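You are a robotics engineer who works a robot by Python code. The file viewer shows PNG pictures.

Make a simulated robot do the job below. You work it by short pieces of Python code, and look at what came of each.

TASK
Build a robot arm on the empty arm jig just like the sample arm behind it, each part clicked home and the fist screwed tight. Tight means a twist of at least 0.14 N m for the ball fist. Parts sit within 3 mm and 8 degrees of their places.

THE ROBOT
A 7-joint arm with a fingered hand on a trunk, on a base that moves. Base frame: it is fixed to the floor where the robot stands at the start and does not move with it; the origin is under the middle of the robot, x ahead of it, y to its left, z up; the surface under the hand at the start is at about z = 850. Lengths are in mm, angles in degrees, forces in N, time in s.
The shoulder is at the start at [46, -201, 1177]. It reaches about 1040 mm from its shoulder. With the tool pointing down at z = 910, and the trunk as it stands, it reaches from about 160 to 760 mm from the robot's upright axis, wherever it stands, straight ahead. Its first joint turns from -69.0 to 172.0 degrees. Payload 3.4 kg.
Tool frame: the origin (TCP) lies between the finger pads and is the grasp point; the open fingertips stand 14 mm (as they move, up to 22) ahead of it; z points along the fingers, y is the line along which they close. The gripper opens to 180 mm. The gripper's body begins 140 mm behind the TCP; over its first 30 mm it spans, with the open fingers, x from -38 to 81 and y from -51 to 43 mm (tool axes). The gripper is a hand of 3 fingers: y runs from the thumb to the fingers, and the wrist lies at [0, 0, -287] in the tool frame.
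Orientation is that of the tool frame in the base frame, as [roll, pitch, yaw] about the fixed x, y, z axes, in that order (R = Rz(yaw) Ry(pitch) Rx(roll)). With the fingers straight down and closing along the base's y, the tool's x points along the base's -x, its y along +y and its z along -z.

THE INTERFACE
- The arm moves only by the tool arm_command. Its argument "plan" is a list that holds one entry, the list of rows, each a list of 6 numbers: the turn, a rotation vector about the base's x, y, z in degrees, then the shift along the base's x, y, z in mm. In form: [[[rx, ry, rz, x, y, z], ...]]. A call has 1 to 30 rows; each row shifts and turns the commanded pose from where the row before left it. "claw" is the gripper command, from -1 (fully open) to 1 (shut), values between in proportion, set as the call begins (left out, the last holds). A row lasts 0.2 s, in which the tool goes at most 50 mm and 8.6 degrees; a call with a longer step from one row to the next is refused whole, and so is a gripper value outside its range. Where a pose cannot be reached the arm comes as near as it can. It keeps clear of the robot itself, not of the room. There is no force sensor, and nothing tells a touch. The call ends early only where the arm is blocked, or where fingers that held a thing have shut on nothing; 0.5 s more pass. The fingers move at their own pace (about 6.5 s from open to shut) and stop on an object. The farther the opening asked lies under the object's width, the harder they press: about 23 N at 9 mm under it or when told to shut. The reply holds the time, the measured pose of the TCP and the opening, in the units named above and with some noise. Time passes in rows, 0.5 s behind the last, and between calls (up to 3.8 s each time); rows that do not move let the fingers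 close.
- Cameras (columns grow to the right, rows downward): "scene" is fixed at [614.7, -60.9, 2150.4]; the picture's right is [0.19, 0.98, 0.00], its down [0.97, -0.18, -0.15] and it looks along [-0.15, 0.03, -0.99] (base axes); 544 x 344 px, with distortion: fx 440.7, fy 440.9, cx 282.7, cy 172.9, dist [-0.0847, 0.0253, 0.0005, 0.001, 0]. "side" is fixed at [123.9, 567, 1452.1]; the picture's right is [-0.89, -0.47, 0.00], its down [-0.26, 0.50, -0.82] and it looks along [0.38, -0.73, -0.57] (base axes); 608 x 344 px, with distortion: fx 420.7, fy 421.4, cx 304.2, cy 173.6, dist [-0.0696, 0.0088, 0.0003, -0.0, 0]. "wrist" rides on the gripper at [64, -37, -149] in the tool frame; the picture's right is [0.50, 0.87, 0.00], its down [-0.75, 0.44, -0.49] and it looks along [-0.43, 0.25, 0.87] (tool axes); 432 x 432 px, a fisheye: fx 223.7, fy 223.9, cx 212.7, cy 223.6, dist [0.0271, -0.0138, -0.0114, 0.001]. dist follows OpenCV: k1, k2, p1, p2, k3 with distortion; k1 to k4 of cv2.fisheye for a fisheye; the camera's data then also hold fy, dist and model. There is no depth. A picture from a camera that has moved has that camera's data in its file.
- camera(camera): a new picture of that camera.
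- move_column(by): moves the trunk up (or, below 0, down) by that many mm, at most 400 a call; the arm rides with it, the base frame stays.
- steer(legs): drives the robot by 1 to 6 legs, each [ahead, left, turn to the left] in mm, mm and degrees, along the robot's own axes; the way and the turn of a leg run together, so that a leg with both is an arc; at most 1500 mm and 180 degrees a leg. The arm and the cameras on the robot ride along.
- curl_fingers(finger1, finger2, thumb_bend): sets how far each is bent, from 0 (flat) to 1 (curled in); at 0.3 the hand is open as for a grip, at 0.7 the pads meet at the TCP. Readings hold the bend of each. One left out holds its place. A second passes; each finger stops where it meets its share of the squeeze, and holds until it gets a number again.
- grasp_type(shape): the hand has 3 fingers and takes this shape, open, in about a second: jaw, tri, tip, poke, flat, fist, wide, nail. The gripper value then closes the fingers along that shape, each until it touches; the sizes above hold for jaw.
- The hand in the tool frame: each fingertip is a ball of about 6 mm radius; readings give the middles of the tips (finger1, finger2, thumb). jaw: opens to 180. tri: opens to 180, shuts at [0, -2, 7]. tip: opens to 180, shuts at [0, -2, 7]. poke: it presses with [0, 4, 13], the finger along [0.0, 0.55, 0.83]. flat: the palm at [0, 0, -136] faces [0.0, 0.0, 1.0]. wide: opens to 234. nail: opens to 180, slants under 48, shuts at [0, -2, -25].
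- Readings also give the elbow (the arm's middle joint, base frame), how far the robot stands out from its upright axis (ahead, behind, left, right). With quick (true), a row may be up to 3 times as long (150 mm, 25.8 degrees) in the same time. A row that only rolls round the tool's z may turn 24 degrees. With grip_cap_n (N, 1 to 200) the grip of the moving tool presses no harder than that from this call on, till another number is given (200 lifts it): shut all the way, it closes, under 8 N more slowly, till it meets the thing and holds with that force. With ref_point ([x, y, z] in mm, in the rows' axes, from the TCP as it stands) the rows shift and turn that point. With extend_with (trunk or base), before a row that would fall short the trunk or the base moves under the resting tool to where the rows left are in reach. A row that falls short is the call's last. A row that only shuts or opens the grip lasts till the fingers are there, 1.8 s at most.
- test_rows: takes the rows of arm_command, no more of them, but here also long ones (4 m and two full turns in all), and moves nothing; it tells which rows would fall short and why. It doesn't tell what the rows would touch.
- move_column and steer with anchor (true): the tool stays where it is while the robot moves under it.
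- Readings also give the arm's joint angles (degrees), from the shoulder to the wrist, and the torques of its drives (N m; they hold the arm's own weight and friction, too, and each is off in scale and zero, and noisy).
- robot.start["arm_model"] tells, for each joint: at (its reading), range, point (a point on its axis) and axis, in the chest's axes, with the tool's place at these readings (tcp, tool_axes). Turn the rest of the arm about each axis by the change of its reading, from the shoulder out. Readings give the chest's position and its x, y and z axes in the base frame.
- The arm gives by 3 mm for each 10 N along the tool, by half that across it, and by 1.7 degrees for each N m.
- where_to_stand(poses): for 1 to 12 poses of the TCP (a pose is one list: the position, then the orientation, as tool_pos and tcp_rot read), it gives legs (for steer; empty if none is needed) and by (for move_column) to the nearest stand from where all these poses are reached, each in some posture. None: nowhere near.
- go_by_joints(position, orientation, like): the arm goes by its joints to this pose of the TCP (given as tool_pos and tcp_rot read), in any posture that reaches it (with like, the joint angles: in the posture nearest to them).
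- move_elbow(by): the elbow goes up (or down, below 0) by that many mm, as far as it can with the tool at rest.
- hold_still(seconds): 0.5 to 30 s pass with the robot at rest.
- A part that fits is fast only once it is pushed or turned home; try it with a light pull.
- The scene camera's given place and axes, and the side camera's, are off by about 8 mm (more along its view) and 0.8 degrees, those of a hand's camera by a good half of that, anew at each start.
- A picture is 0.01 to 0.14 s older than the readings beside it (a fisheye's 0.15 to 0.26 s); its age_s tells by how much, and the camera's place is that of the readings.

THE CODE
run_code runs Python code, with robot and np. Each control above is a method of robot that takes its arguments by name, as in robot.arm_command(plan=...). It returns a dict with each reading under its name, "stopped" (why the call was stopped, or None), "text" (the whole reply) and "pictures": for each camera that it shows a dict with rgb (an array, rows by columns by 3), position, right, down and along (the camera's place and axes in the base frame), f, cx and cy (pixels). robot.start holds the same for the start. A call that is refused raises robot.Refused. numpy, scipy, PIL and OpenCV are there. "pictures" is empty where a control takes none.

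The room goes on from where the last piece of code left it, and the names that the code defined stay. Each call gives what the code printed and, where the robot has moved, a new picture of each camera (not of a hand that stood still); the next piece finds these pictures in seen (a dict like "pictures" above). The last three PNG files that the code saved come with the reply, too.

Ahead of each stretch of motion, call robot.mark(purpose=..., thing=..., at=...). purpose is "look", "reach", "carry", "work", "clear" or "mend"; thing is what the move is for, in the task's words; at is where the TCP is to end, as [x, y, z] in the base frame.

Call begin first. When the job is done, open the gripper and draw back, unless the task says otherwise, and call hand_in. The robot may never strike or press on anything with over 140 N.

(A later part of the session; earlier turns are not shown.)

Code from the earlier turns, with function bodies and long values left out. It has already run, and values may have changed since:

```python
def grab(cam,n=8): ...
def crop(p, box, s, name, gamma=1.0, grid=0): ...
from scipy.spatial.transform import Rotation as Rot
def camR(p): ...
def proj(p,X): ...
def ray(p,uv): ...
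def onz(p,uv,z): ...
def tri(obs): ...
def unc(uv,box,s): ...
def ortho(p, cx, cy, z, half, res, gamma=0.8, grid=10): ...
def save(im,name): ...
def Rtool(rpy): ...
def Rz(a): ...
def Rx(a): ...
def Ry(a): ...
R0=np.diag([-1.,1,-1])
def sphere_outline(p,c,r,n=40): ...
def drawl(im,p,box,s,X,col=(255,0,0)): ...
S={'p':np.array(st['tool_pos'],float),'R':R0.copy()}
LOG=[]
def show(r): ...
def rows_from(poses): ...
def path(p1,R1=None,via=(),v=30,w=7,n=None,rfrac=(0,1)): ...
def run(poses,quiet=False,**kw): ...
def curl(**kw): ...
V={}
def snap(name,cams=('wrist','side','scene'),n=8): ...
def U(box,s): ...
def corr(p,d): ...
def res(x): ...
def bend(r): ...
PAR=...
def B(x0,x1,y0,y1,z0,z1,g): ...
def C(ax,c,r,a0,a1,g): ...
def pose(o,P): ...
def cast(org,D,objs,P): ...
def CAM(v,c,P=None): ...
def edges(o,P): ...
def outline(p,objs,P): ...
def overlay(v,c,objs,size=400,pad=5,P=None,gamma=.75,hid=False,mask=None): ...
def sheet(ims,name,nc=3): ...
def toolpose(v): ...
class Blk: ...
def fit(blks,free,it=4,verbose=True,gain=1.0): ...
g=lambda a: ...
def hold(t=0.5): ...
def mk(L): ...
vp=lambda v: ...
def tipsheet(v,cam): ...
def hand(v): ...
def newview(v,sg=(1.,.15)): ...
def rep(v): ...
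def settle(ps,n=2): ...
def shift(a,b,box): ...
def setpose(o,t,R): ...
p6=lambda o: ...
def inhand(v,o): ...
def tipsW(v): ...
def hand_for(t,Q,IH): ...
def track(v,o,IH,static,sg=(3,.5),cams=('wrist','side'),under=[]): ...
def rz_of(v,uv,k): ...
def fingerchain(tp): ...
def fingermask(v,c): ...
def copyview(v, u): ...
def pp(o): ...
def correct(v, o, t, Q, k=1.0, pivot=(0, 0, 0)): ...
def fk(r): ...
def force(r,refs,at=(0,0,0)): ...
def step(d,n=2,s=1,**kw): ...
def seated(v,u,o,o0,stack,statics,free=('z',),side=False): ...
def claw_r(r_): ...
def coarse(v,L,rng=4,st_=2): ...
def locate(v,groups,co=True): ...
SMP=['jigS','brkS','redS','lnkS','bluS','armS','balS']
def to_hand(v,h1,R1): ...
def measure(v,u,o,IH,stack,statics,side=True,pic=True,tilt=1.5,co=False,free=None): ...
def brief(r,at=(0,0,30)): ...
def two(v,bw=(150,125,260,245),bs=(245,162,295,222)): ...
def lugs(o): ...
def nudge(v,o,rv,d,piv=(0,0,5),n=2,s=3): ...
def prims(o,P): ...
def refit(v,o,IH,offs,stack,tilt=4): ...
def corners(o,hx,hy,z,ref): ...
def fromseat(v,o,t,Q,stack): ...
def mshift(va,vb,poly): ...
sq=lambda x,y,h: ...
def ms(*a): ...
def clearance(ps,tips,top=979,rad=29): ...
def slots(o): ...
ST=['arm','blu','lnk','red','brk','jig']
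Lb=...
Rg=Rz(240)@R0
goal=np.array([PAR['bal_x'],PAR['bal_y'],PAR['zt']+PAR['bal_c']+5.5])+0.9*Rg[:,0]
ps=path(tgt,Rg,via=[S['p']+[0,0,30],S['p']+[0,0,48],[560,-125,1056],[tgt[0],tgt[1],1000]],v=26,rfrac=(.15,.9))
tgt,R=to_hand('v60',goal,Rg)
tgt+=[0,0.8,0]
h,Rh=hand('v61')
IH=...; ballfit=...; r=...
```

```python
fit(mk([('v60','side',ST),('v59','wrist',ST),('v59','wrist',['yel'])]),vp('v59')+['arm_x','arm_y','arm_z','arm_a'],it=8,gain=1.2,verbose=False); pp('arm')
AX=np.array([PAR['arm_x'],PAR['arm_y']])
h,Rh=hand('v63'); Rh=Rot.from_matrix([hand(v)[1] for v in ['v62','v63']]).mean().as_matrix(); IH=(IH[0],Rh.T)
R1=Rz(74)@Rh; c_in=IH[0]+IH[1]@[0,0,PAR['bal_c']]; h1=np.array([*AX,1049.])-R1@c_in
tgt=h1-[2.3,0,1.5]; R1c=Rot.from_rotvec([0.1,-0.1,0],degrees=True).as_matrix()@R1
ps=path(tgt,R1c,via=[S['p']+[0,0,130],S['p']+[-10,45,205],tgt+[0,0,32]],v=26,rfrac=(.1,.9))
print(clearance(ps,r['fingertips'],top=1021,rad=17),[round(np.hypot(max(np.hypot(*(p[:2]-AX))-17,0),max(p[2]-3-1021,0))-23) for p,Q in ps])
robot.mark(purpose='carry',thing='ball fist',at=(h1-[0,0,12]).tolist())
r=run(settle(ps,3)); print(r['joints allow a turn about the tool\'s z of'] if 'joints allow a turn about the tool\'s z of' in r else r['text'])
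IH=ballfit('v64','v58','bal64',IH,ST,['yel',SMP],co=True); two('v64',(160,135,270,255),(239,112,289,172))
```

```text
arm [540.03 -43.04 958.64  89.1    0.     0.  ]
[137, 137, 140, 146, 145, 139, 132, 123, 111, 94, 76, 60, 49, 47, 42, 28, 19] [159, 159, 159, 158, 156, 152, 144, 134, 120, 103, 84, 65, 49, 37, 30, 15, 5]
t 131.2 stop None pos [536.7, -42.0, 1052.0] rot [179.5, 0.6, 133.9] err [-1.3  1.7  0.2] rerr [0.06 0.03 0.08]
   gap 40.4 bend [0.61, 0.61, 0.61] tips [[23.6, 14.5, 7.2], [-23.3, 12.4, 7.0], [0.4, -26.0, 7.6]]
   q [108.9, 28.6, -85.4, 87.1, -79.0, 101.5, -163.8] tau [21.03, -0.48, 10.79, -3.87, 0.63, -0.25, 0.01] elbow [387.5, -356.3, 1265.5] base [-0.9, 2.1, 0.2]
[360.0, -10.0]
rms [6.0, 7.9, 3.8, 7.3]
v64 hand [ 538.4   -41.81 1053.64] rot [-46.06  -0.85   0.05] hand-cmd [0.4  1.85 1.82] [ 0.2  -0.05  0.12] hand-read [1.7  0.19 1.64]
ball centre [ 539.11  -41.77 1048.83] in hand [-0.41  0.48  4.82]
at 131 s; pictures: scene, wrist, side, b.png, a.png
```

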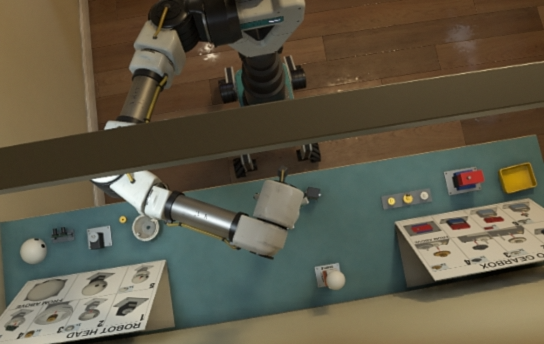

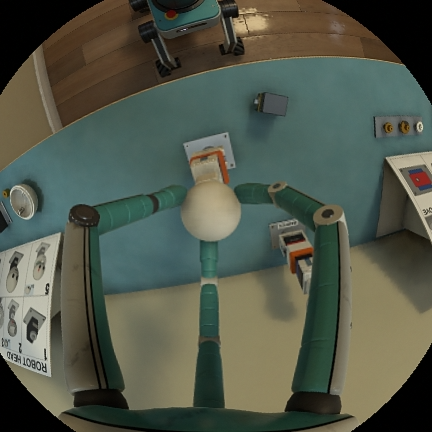

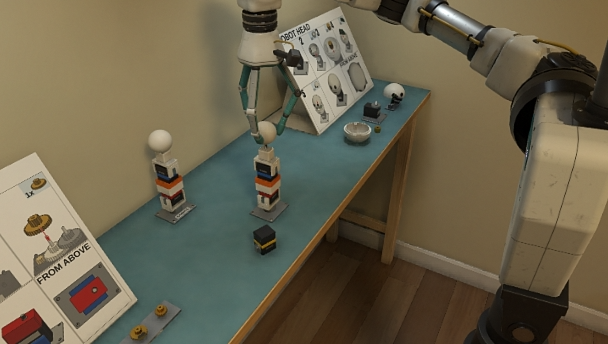

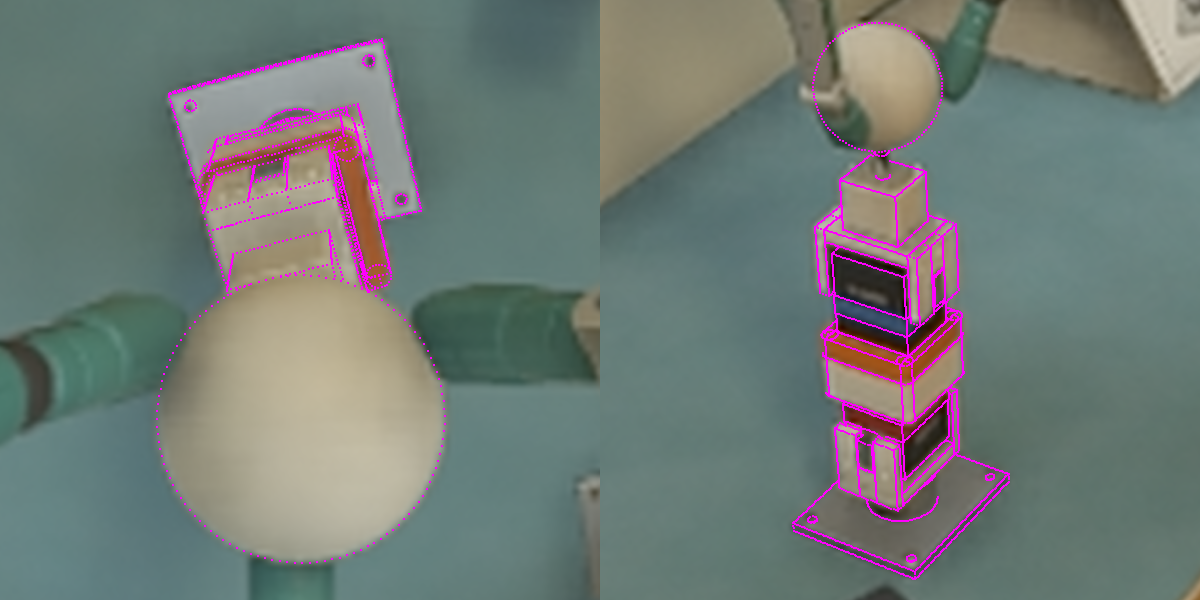

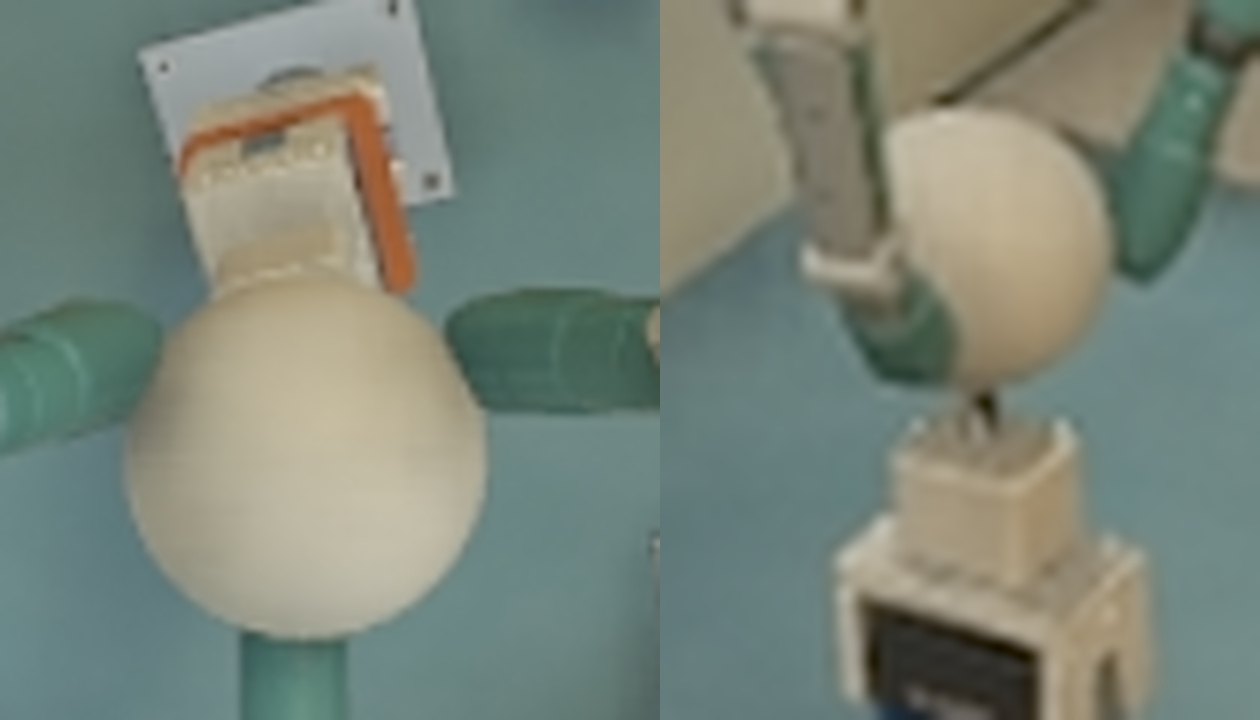

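```python
AX=np.array([540.1,-43.1])
p=S['p'].copy(); R=S['R']
r=run(settle([(p+[0.8,-1.0,-1.5],R),(p+[1.0,-1.2,-4],R),(p+[1.0,-1.2,-6],R)],3),quiet=True)
REF=[V['v64']['r'],S['last']]
def brief(r,at=(0,0,15)): print('t',r['time_s'],'cmd',S['p'],'pos',r['tool_pos'],'err',np.round(np.array(r['tool_pos'])-S['p'],1),'F',force(r,REF,at).round(1),'tips',r['fingertips'],'j7',r['joint angles'][6],r['joint torques'][6],r['stopped'])
brief(r)
IH=ballfit('v65','v64','bal65',IH,ST,['yel',SMP])
```

```text
t 132.5 cmd [ 539.    -44.86 1045.82] pos [539.6, -43.7, 1047.5] err [0.6 1.2 1.7] F [-0.1  0.1 -0. ] tips [[23.6, 14.5, 7.2], [-22.0, 12.1, 6.7], [0.4, -26.0, 7.6]] j7 -163.8 0.03 None
rms [5.9, 8.1, 3.5, 7.2]
v65 hand [ 539.71  -42.74 1048.18] rot [-46.1   -0.63   0.12] hand-cmd [0.7  2.12 2.37] [0.26 0.18 0.08] hand-read [0.11 0.96 0.68]
ball centre [ 540.07  -42.61 1043.72] in hand [-0.13  0.31  4.47]
at 133 s; pictures: scene, wrist, side, b.png
```

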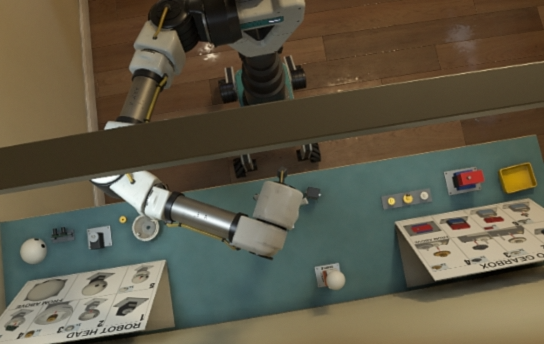

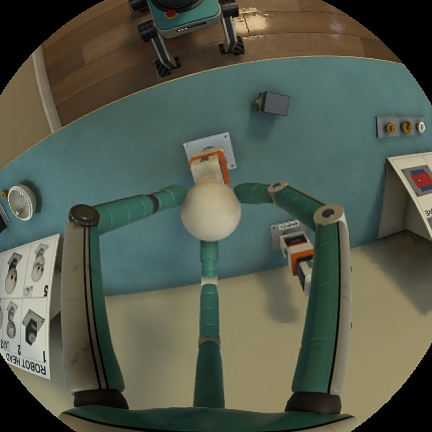

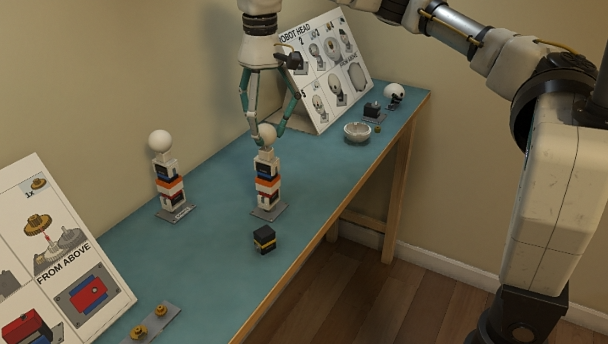

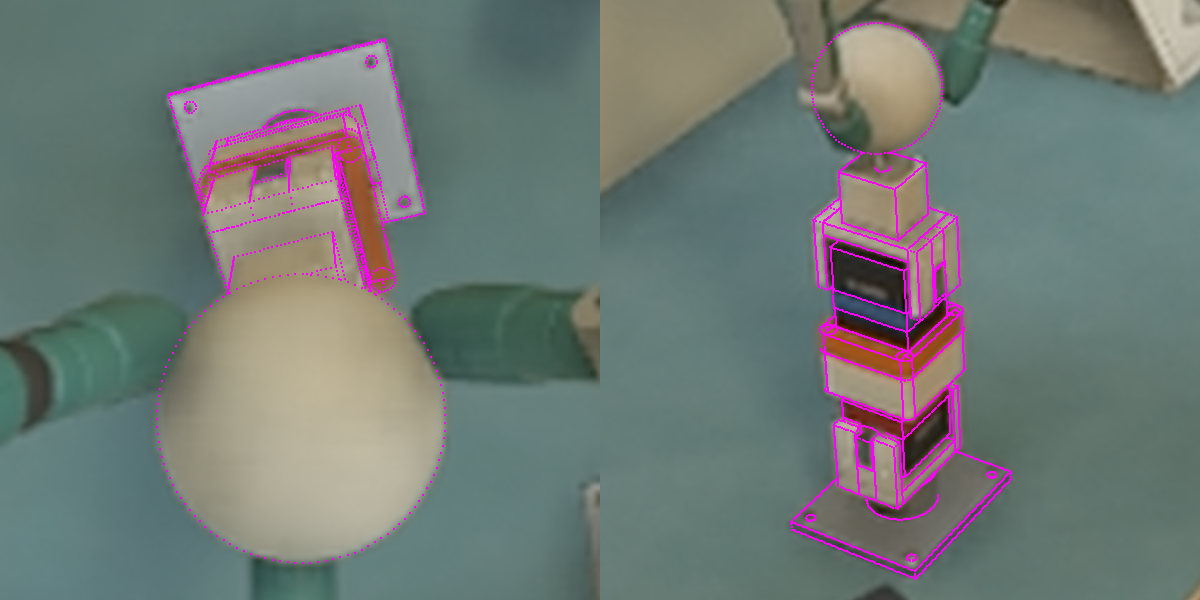

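```python
robot.mark(purpose='work',thing='ball fist',at=[540,-43,1037])
p=S['p'].copy(); R=S['R']
r=run(settle([(p+[0,-.4,z],R) for z in (-1,-2.6,-4,-5.3)],3),quiet=True); brief(r)
IH=ballfit('v66','v65','bal66',IH,ST,['yel',SMP]); two('v66',(160,135,270,255),(239,112,289,172))
```

```text
t 134.0 cmd [ 539.    -45.26 1040.52] pos [538.9, -43.9, 1040.2] err [-0.1  1.4 -0.3] F [ 0.   0.2 -0.9] tips [[23.6, 14.5, 7.2], [-22.0, 12.1, 6.7], [0.4, -26.0, 7.6]] j7 -163.6 0.06 None
rms [5.7, 9.0, 3.8, 6.8]
v66 hand [ 539.17  -43.17 1041.91] rot [-46.08  -0.53   0.26] hand-cmd [0.17 2.09 1.39] [0.41 0.27 0.09] hand-read [0.27 0.73 1.71]
ball centre [ 539.62  -43.05 1037.32] in hand [-0.21  0.36  4.6 ]
at 134 s; pictures: scene, wrist, side, b.png, a.png
```

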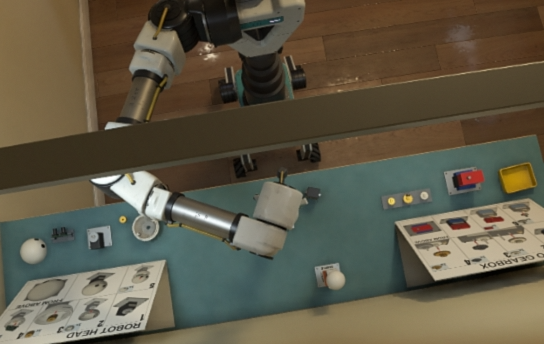

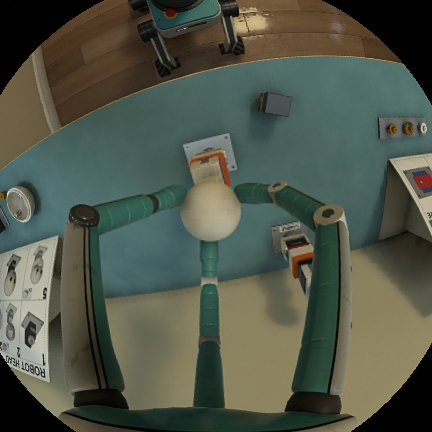

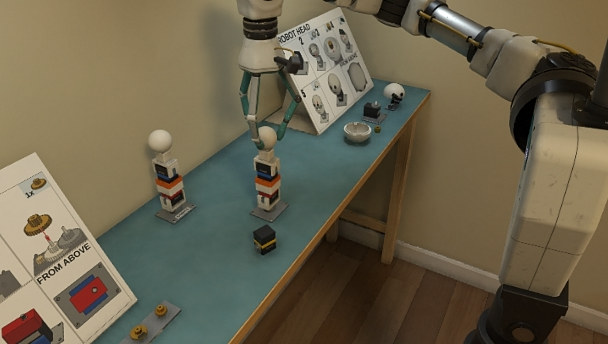

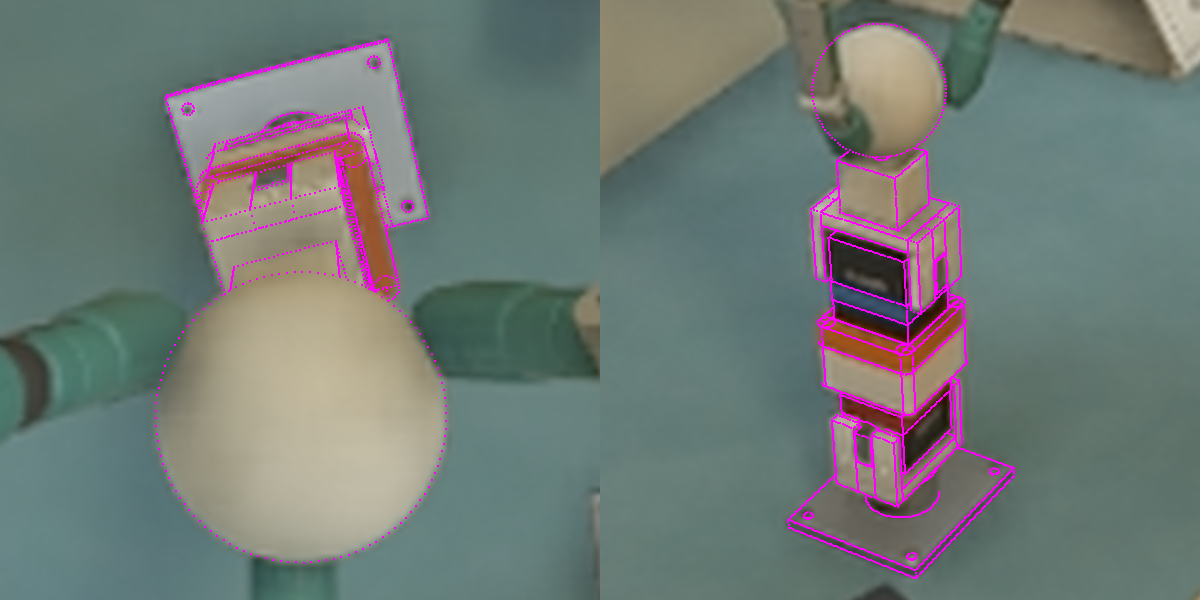

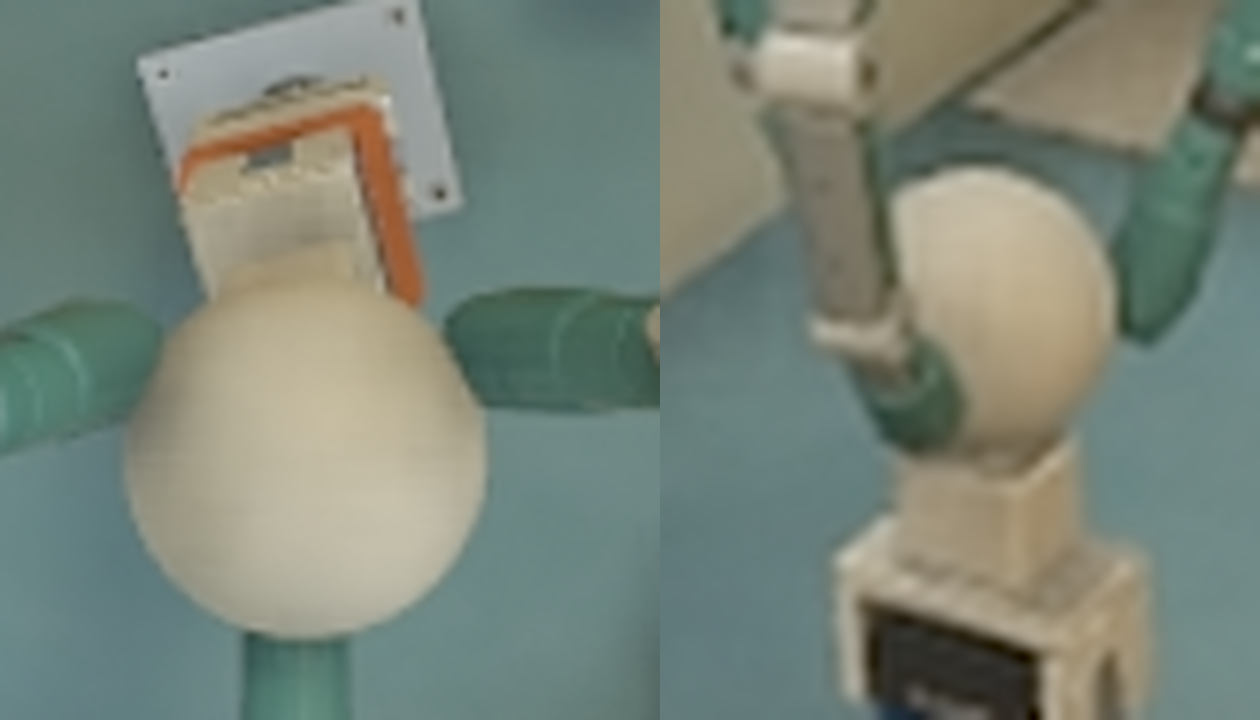

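```python
r=step([0.3,0,-2.5],n=2,s=1)
if force(r,REF)[2]<1.5: r=step([0,0,-1.8],n=1,s=1)
IH=ballfit('v67','v66','bal67',IH,ST,['yel',SMP]); two('v67',(160,135,270,255),(239,112,289,172))
```

```text
t 134.8 cmd [ 539.3   -45.26 1038.02] pos [539.1, -43.7, 1039.8] err [-0.2  1.6  1.8] F [-0.  -0.4  2.5] tips [[23.6, 14.5, 7.2], [-22.0, 12.1, 6.7], [0.4, -26.0, 7.6]] j7 -163.6 0.0 None
rms [5.9, 8.9, 3.6, 6.8]
v67 hand [ 539.65  -43.06 1041.61] rot [-46.04  -0.54   0.26] hand-cmd [0.35 2.2  3.59] [0.41 0.27 0.14] hand-read [0.55 0.64 1.81]
ball centre [ 540.17  -43.02 1037.1 ] in hand [-0.32  0.35  4.52]
at 135 s; pictures: scene, wrist, side, b.png, a.png
```

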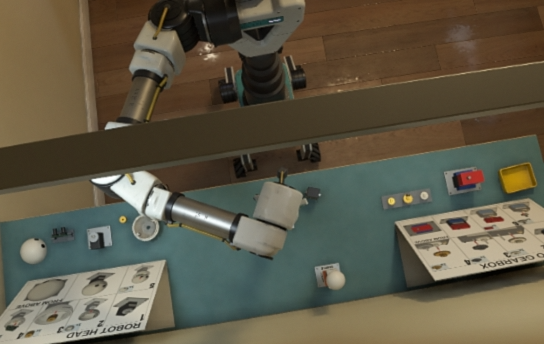

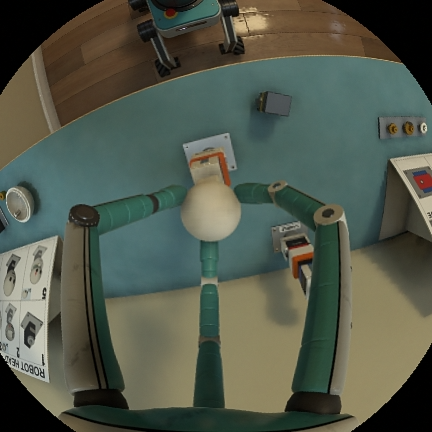

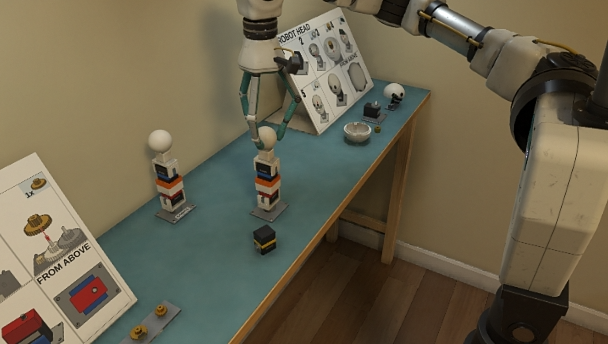

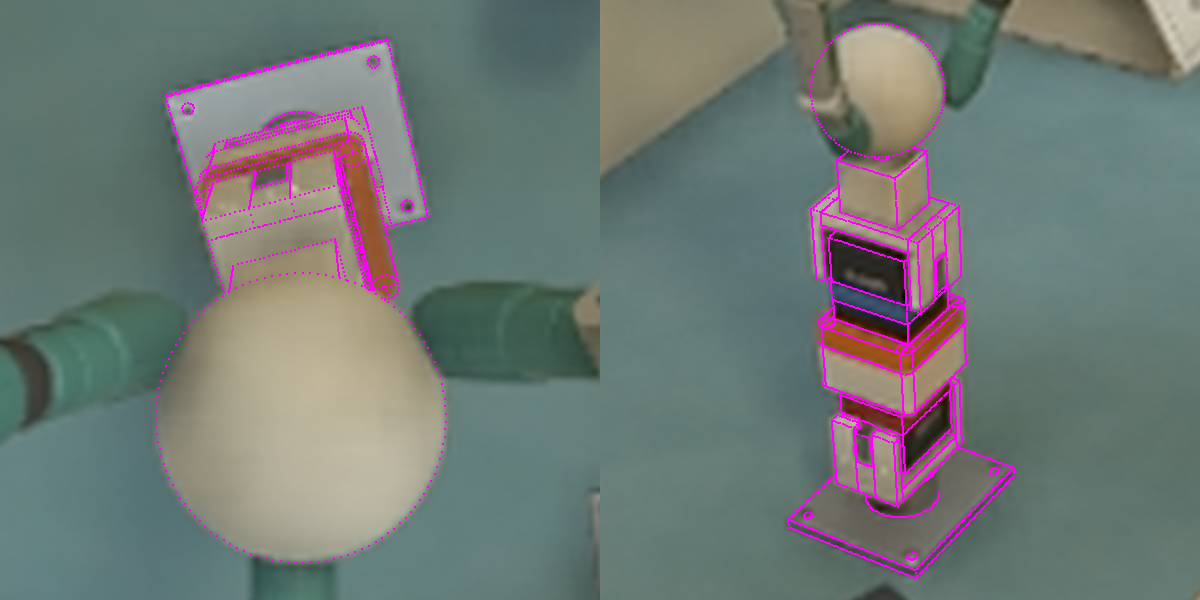

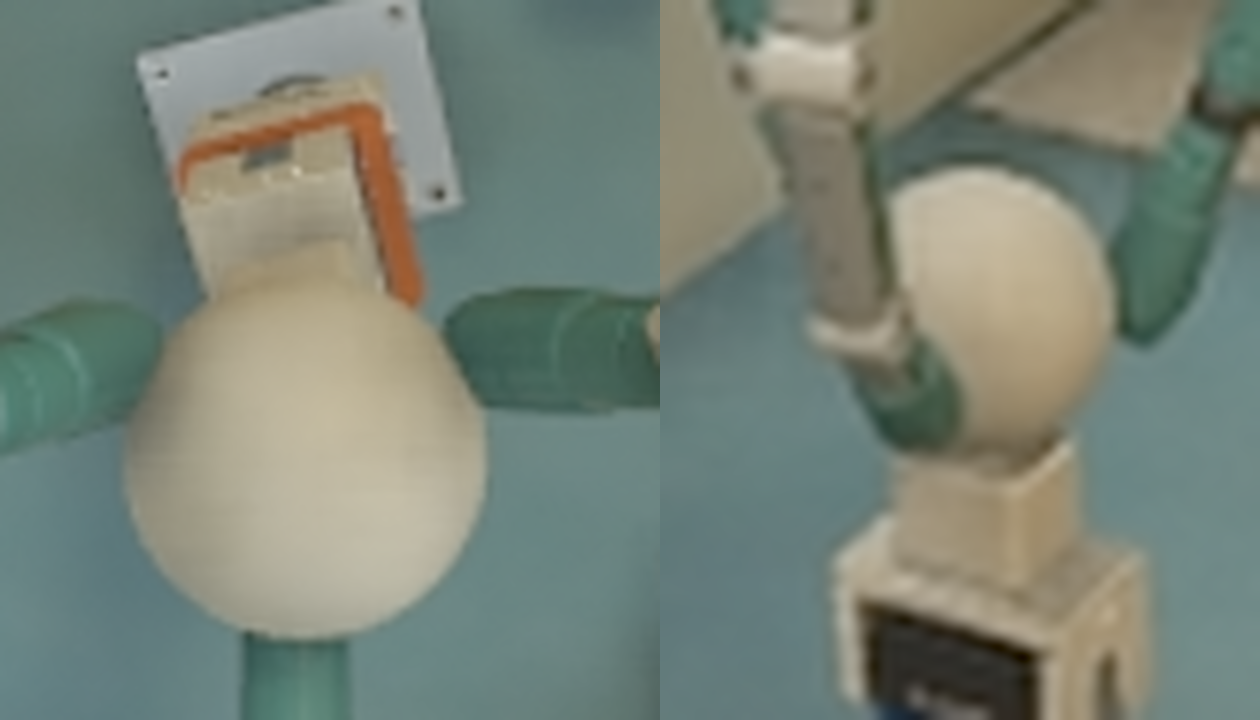

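```python
def twist(r):
    t=np.array(r['fingertips'])[:,:2]; t=t-t.mean(0); return np.mean((np.degrees(np.arctan2(t[:,1],t[:,0]))-[30,150,-90]))
def psi_of(R): M=R@R0.T; return np.degrees(np.arctan2(M[1,0],M[0,0]))
def turn(a,d=(0,0,0),w=8.3,s=0,**kw):
    n=int(np.ceil(abs(a)/w)); p=S['p'].copy(); ps0=psi_of(S['R']); tl=Rot.from_matrix(S['R']@(Rz(ps0)@R0).T).as_rotvec()
    ps=[(p+np.array(d,float)*(i+1)/n,Rot.from_rotvec(tl*(1-(i+1)/n)).as_matrix()@Rz(ps0+a*(i+1)/n)@R0) for i in range(n)]
    r=run(settle(ps,s),quiet=True,**kw); brief(r); print('    twist %.1f'%twist(r)); return r
print(twist(r)); tot=0
for k in range(2):
    r=turn(-66,(0,0,-.5),s=2*(k==1)); tot+=66
    if abs(twist(r))>4 or r['stopped']: break
IH=ballfit('v68','v67','bal68',IH,ST,['yel']); two('v68',(160,135,270,255),(239,112,289,172))
```

```text
1.2209474731342478
t 136.9 cmd [ 539.3   -45.26 1037.52] pos [537.6, -43.0, 1039.9] err [-1.7  2.3  2.4] F [-0.8 -0.7  3.8] tips [[23.6, 14.5, 7.2], [-22.0, 12.1, 6.7], [0.4, -26.0, 7.6]] j7 -98.4 0.0 None
    twist 1.2
t 139.0 cmd [ 539.3   -45.26 1037.02] pos [538.0, -44.5, 1037.7] err [-1.3  0.8  0.7] F [-2.4  1.4  4.8] tips [[24.2, 14.1, 7.5], [-22.5, 11.8, 6.5], [0.4, -26.0, 7.6]] j7 -33.4 0.11 None
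    twist 1.1
rms [5.9, 4.9, 7.2]
v68 hand [ 539.56  -44.73 1038.68] rot [-176.49   -0.21    0.52] hand-cmd [0.26 0.53 1.66] [ 0.52 -0.22  1.69] hand-read [ 1.56 -0.23  0.98]
ball centre [ 540.24  -44.15 1036.24] in hand [ 0.7  -0.52  2.44]
at 139 s; pictures: scene, wrist, side, b.png, a.png
```

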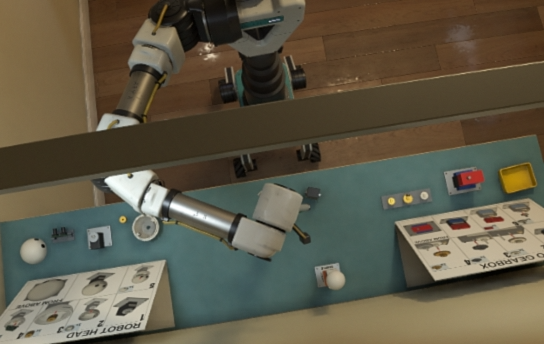

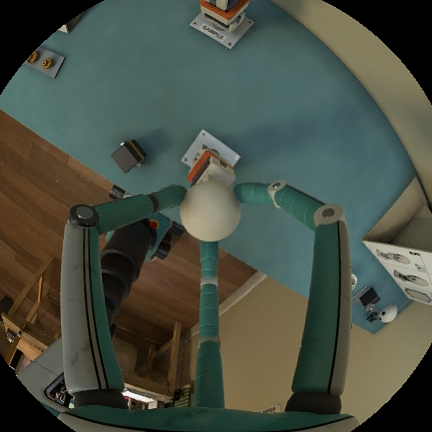

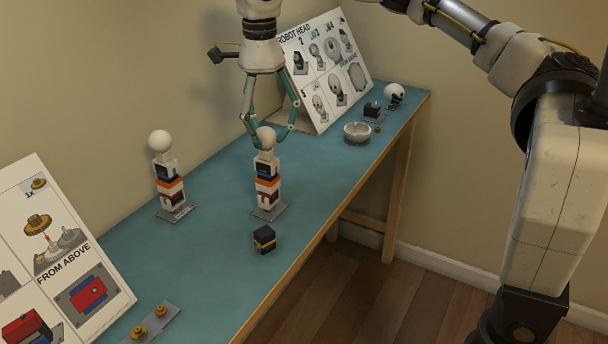

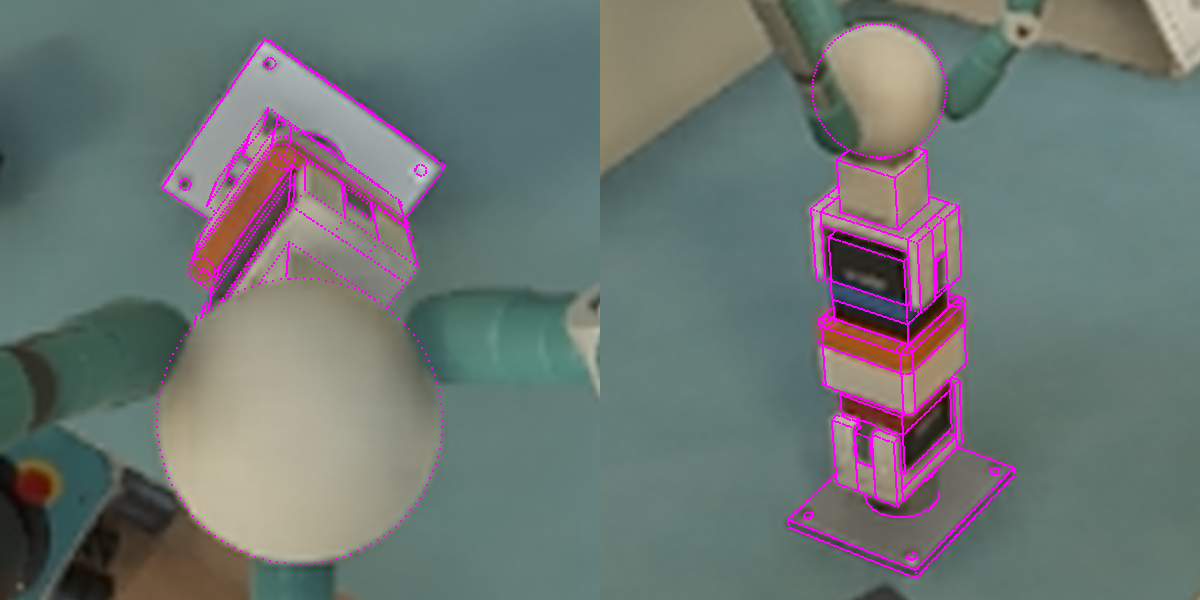

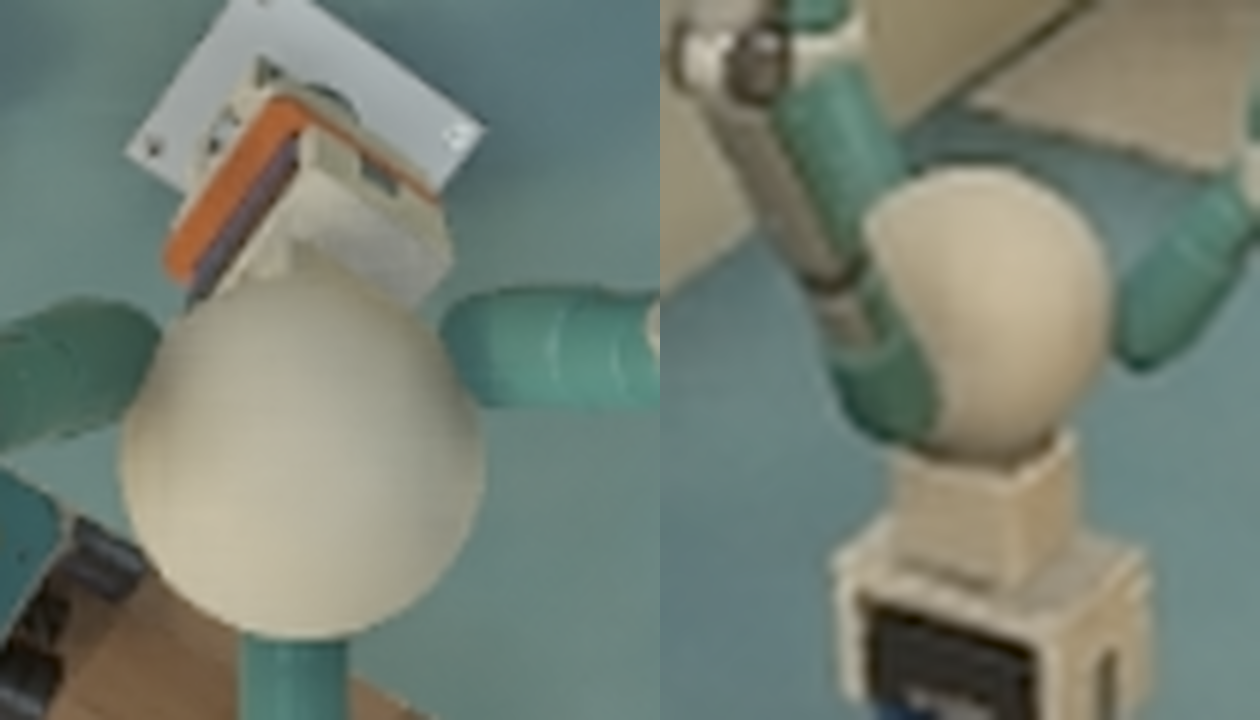

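```python
import inspect
cin=IH[0]+IH[1]@[0,0,PAR['bal_c']]; print('in hand',cin, psi_of(S['R']))
robot.mark(purpose='work',thing='ball fist',at=[539.3,-44.5,1036.6])
r=turn(-96,d=(-0.3,0.4,-0.1),s=2)
```

```text
in hand [ 0.7  -0.52  2.44] -178.18069779381156
t 141.9 cmd [ 539.    -44.86 1036.92] pos [538.9, -42.5, 1039.4] err [-0.1  2.4  2.5] F [-0.2  2.6  1. ] tips [[22.2, 14.0, 6.2], [-22.4, 12.3, 6.8], [0.4, -26.0, 7.6]] j7 60.9 -0.01 None
    twist 1.5
at 142 s; pictures: scene, wrist, side
```

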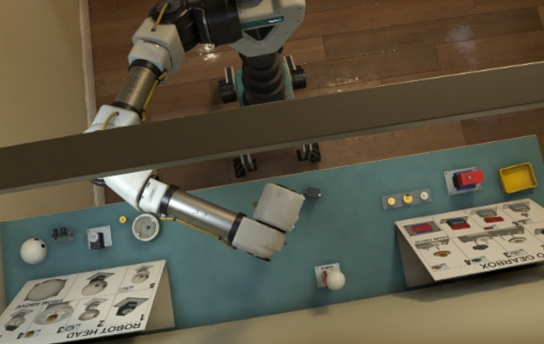

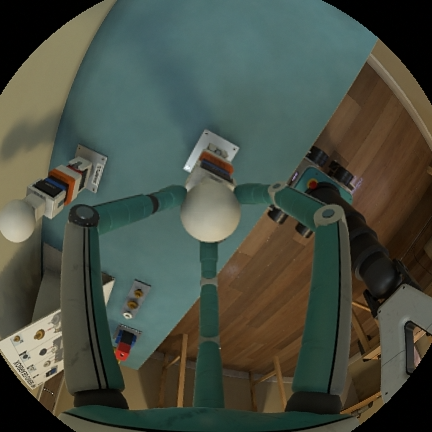

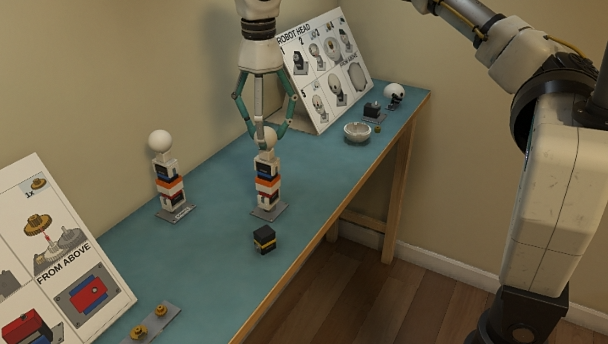

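```python
IH2=ballfit('v69','v68','bal69',IH,ST,[SMP],co=True)
print(psi_of(S['R']))
```

```text
rms [7.2, 4.4, 7.6]
v69 hand [ 540.23  -43.93 1041.06] rot [87.3   0.15 -0.09] hand-cmd [1.23 0.92 4.15] [-0.09  0.16  1.48] hand-read [ 1.33 -1.43  1.66]
ball centre [ 540.71  -44.75 1039.21] in hand [ 0.79 -0.52  1.86]
85.8193022061885
at 142 s; pictures: b.png
```

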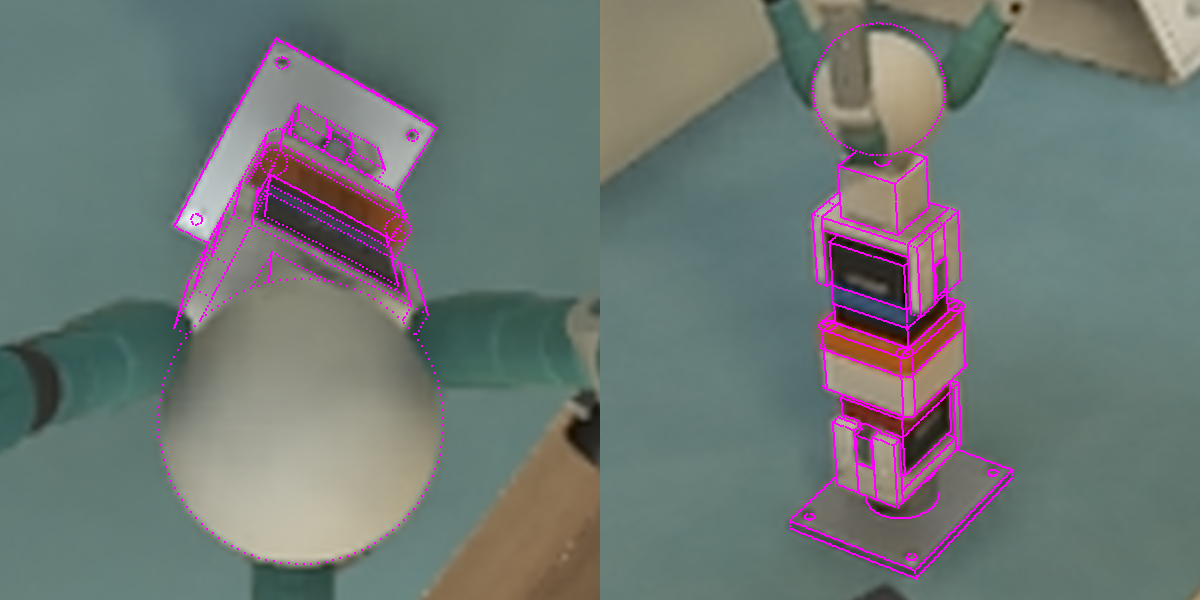

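```python
from PIL import Image
import cv2
ims=[]
for v in ['v66','v67','v68','v69']:
    c=crop(V[v]['side'],(246,118,286,168),10,None,0.8).copy()
    for y in range(0,500,50): c[y,::4]=(255,0,255)
    ims.append(c); print(v,V[v]['cmd'][0],V[v]['r']['tool_pos'], force(V[v]['r'],REF).round(1))
ims2=[crop(V[v]['wrist'],(170,160,250,260),5,None,0.8) for v in ['v66','v67','v68','v69']]
sheet(ims+ims2,'a.png',4)
for l in LOG[-10:]: print(l[0], round(psi_of(l[1]),1), l[2]['tool_pos'], l[2]['tcp_rot'], l[2]['chest position'], force(l[2],REF).round(1))
```

```text
v66 [ 539.    -45.26 1040.52] [538.9, -43.9, 1040.2] [ 0.   0.2 -0.9]
v67 [ 539.3   -45.26 1038.02] [539.1, -43.7, 1039.8] [-0.  -0.4  2.5]
v68 [ 539.3   -45.26 1037.02] [538.0, -44.5, 1037.7] [-2.5  1.5  4.8]
v69 [ 539.    -44.86 1036.92] [538.9, -42.5, 1039.4] [-0.2  2.7  1. ]
[ 583.22 -235.63  875.74] -120.2 [583.4, -233.9, 876.5] [179.3, -0.1, 59.6] [30.4, -5.5, 1177.0] [ 0.3 -0.4  0.8]
[ 582.43 -237.37  875.75] -120.2 [582.5, -236.6, 875.8] [179.3, -0.1, 59.6] [30.4, -5.5, 1177.0] [ 0.3 -0.4  1.8]
[ 582.43 -237.37  875.75] -120.2 [582.5, -236.5, 875.7] [179.3, -0.1, 59.6] [30.4, -5.5, 1176.9] [ 0.4 -0.5  0.5]
[ 538.    -43.66 1051.82] -46.2 [536.7, -42.0, 1052.0] [179.5, 0.6, 133.9] [29.8, -3.5, 1178.2] [ 0.1 -0.1  0. ]
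[ 539.    -44.86 1045.82] -46.2 [539.6, -43.7, 1047.5] [179.5, 0.6, 133.9] [29.8, -3.6, 1178.2] [-0.1  0.1 -0. ]
[ 539.    -45.26 1040.52] -46.2 [538.9, -43.9, 1040.2] [179.5, 0.5, 133.9] [30.0, -3.7, 1178.2] [ 0.   0.2 -0.9]
[ 539.3   -45.26 1038.02] -46.2 [539.1, -43.7, 1039.8] [179.5, 0.5, 133.9] [29.6, -3.7, 1178.3] [-0.  -0.4  2.5]
[ 539.3   -45.26 1037.52] -112.2 [537.6, -43.0, 1039.9] [179.8, 0.1, 67.7] [31.6, -2.7, 1176.4] [-0.9 -0.8  3.7]
[ 539.3   -45.26 1037.02] -178.2 [538.0, -44.5, 1037.7] [-179.7, 0.1, 1.7] [28.9, -3.9, 1178.8] [-2.5  1.5  4.8]
[ 539.    -44.86 1036.92] 85.8 [538.9, -42.5, 1039.4] [179.8, 0.0, -94.4] [30.2, -1.8, 1177.7] [-0.2  2.7  1. ]
at 142 s; pictures: a.png
```

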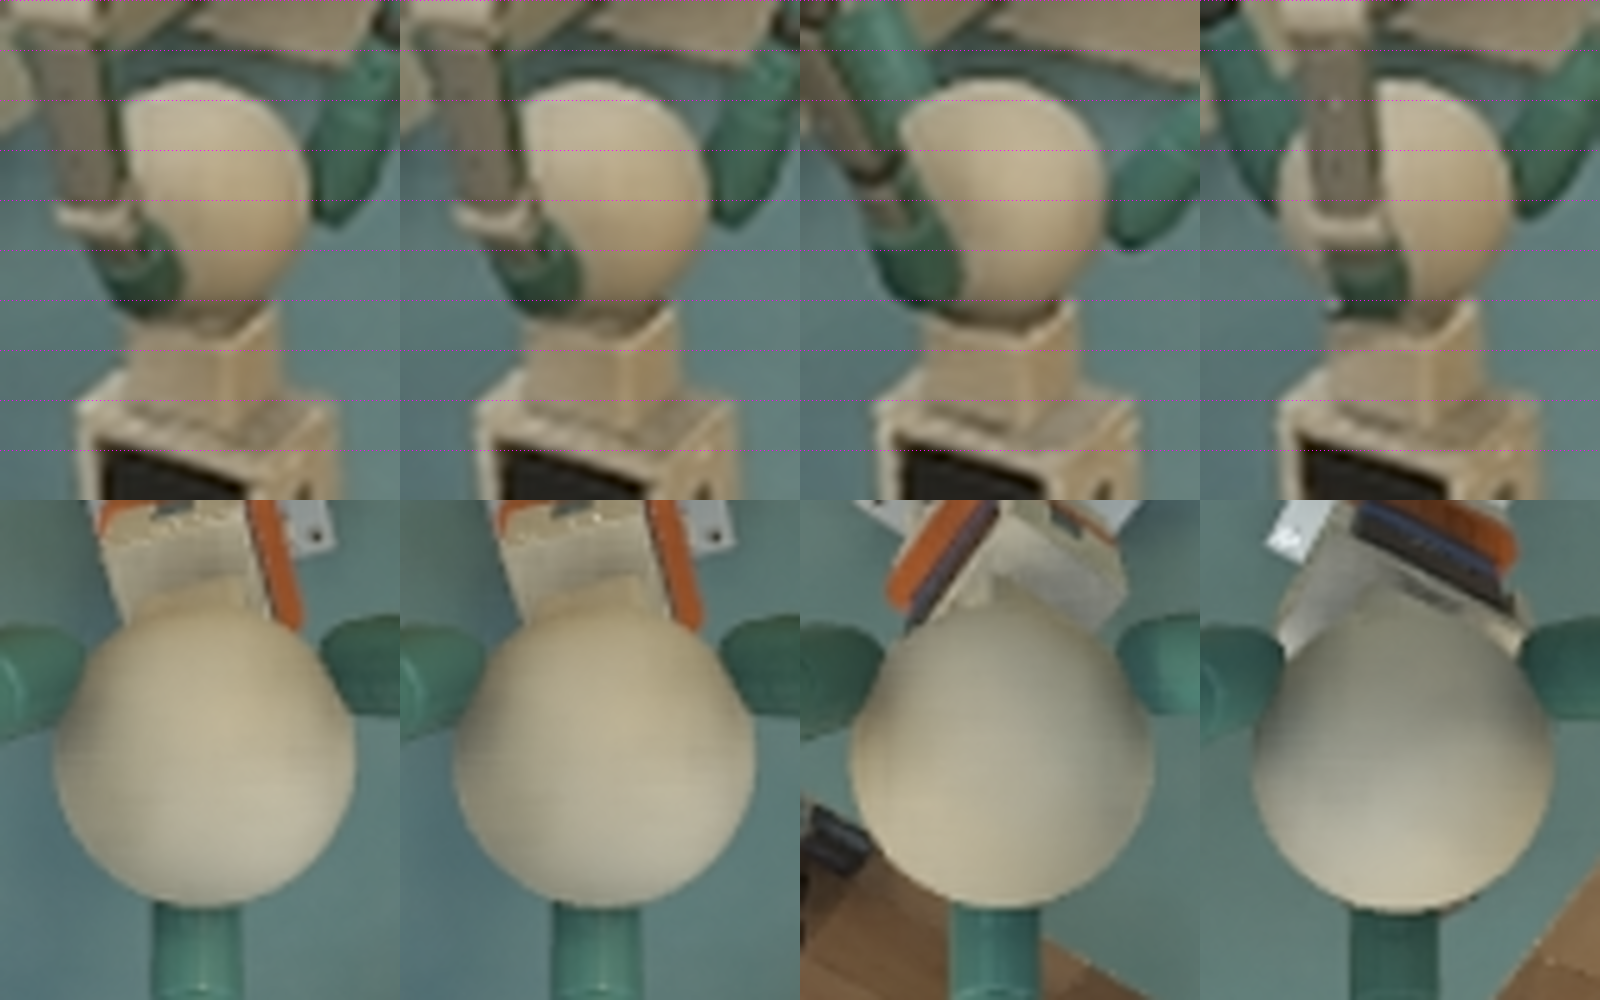

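```python
from scipy import ndimage as ndi, optimize as opt
def circ(im,c0,r0,angs,rfix=None):
    g=im[...,0].astype(float); pts=[]
    for a in angs:
        u=np.array([np.cos(np.radians(a)),-np.sin(np.radians(a))]); t=np.arange(-2.5,2.51,.05)
        P=np.array(c0)+np.outer(r0+t,u); pr=ndi.map_coordinates(g,[P[:,1],P[:,0]],order=3); d=-np.gradient(ndi.gaussian_filter1d(pr,6)); k=np.argmax(d)
        pts.append((*P[k],d[k]*20,a))
    pts=np.array(pts); ok=pts[:,2]>25
    f=lambda x:np.hypot(pts[ok,0]-x[0],pts[ok,1]-x[1])-(x[2] if rfix is None else rfix)
    s=opt.least_squares(f,[*c0,r0],loss='cauchy',f_scale=.12); return s.x,ok.sum(),np.median(np.abs(s.fun))
def shift(a,b,box):
    x0,y0,x1,y1=box; yy,xx=np.mgrid[y0:y1,x0:x1]
    A=ndi.gaussian_filter(a.mean(2),.5); B=ndi.gaussian_filter(b.mean(2),.5)
    f=lambda x:(ndi.map_coordinates(B,[yy+x[1],xx+x[0]],order=3)*x[2]+x[3]-A[y0:y1,x0:x1]).ravel()
    return opt.least_squares(f,[0.01,0.01,1,0],loss='soft_l1',f_scale=3).x[:2]
def sideball(im,ref=None):
    ref=V['v66']['side']['rgbf']
    c,n,m=circ(im,(265.1,137.4),11.9,np.arange(-20,200,4),rfix=11.85); s=shift(ref,im,(252,156,282,172)); s0=shift(ref,im,(245,205,292,225))
    print('ball',c[:2].round(2),n,round(m,2),'arm shift',s.round(2),'jig shift',s0.round(2),'rel',(c[:2]-s).round(2))
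for v in ['v66','v67','v68','v69']: sideball(V[v]['side']['rgbf'])
```

```text
ball [264.7 137.5] 41 0.08 arm shift [0. 0.] jig shift [0. 0.] rel [264.7 137.5]
ball [264.6  137.47] 41 0.08 arm shift [-0.03  0.03] jig shift [0.01 0.01] rel [264.63 137.44]
ball [264.46 137.35] 47 0.09 arm shift [-0.02 -0.11] jig shift [0.01 0.01] rel [264.48 137.46]
ball [264.94 137.44] 41 0.08 arm shift [ 0.06 -0.11] jig shift [0.01 0.01] rel [264.88 137.56]
at 142 s; pictures: none, as the robot has not moved
```

```python
robot.mark(purpose='work',thing='ball fist',at=[539.0,-44.5,1035.4])
r=turn(-104,d=(0,0.3,-1.5),s=2)
def look(n=8):
    p=grab('side',n); sideball(p['rgbf']); T=np.array([x['joint torques'] for x in p['reads']]); 
    print('j7',T[:,6].mean().round(3),T[:,6].std().round(3),'F',np.mean([force(x,REF) for x in p['reads']],0).round(1),'pos',np.mean([x['tool_pos'] for x in p['reads']],0).round(1)); return p
p70=look()
```

```text
t 145.1 cmd [ 539.    -44.56 1035.42] pos [538.9, -44.2, 1038.7] err [-0.1  0.4  3.3] F [-0.7  0.   5.3] tips [[23.9, 13.8, 6.7], [-22.0, 13.3, 6.3], [0.4, -26.0, 7.6]] j7 161.7 0.01 None
    twist -0.1
ball [264.52 138.  ] 41 0.05 arm shift [-0.04  0.03] jig shift [ 0.01 -0.01] rel [264.57 137.97]
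Traceback (most recent call last):
  File "code93", line 6, in <module>
    p70=look()
  File "code93", line 4, in look
    p=grab('side',n); sideball(p['rgbf']); T=np.array([x['joint torques'] for x in p['reads']]);
                                                       ~^^^^^^^^^^^^^^^^^
KeyError: 'joint torques'
at 145 s; pictures: scene, wrist, side
```

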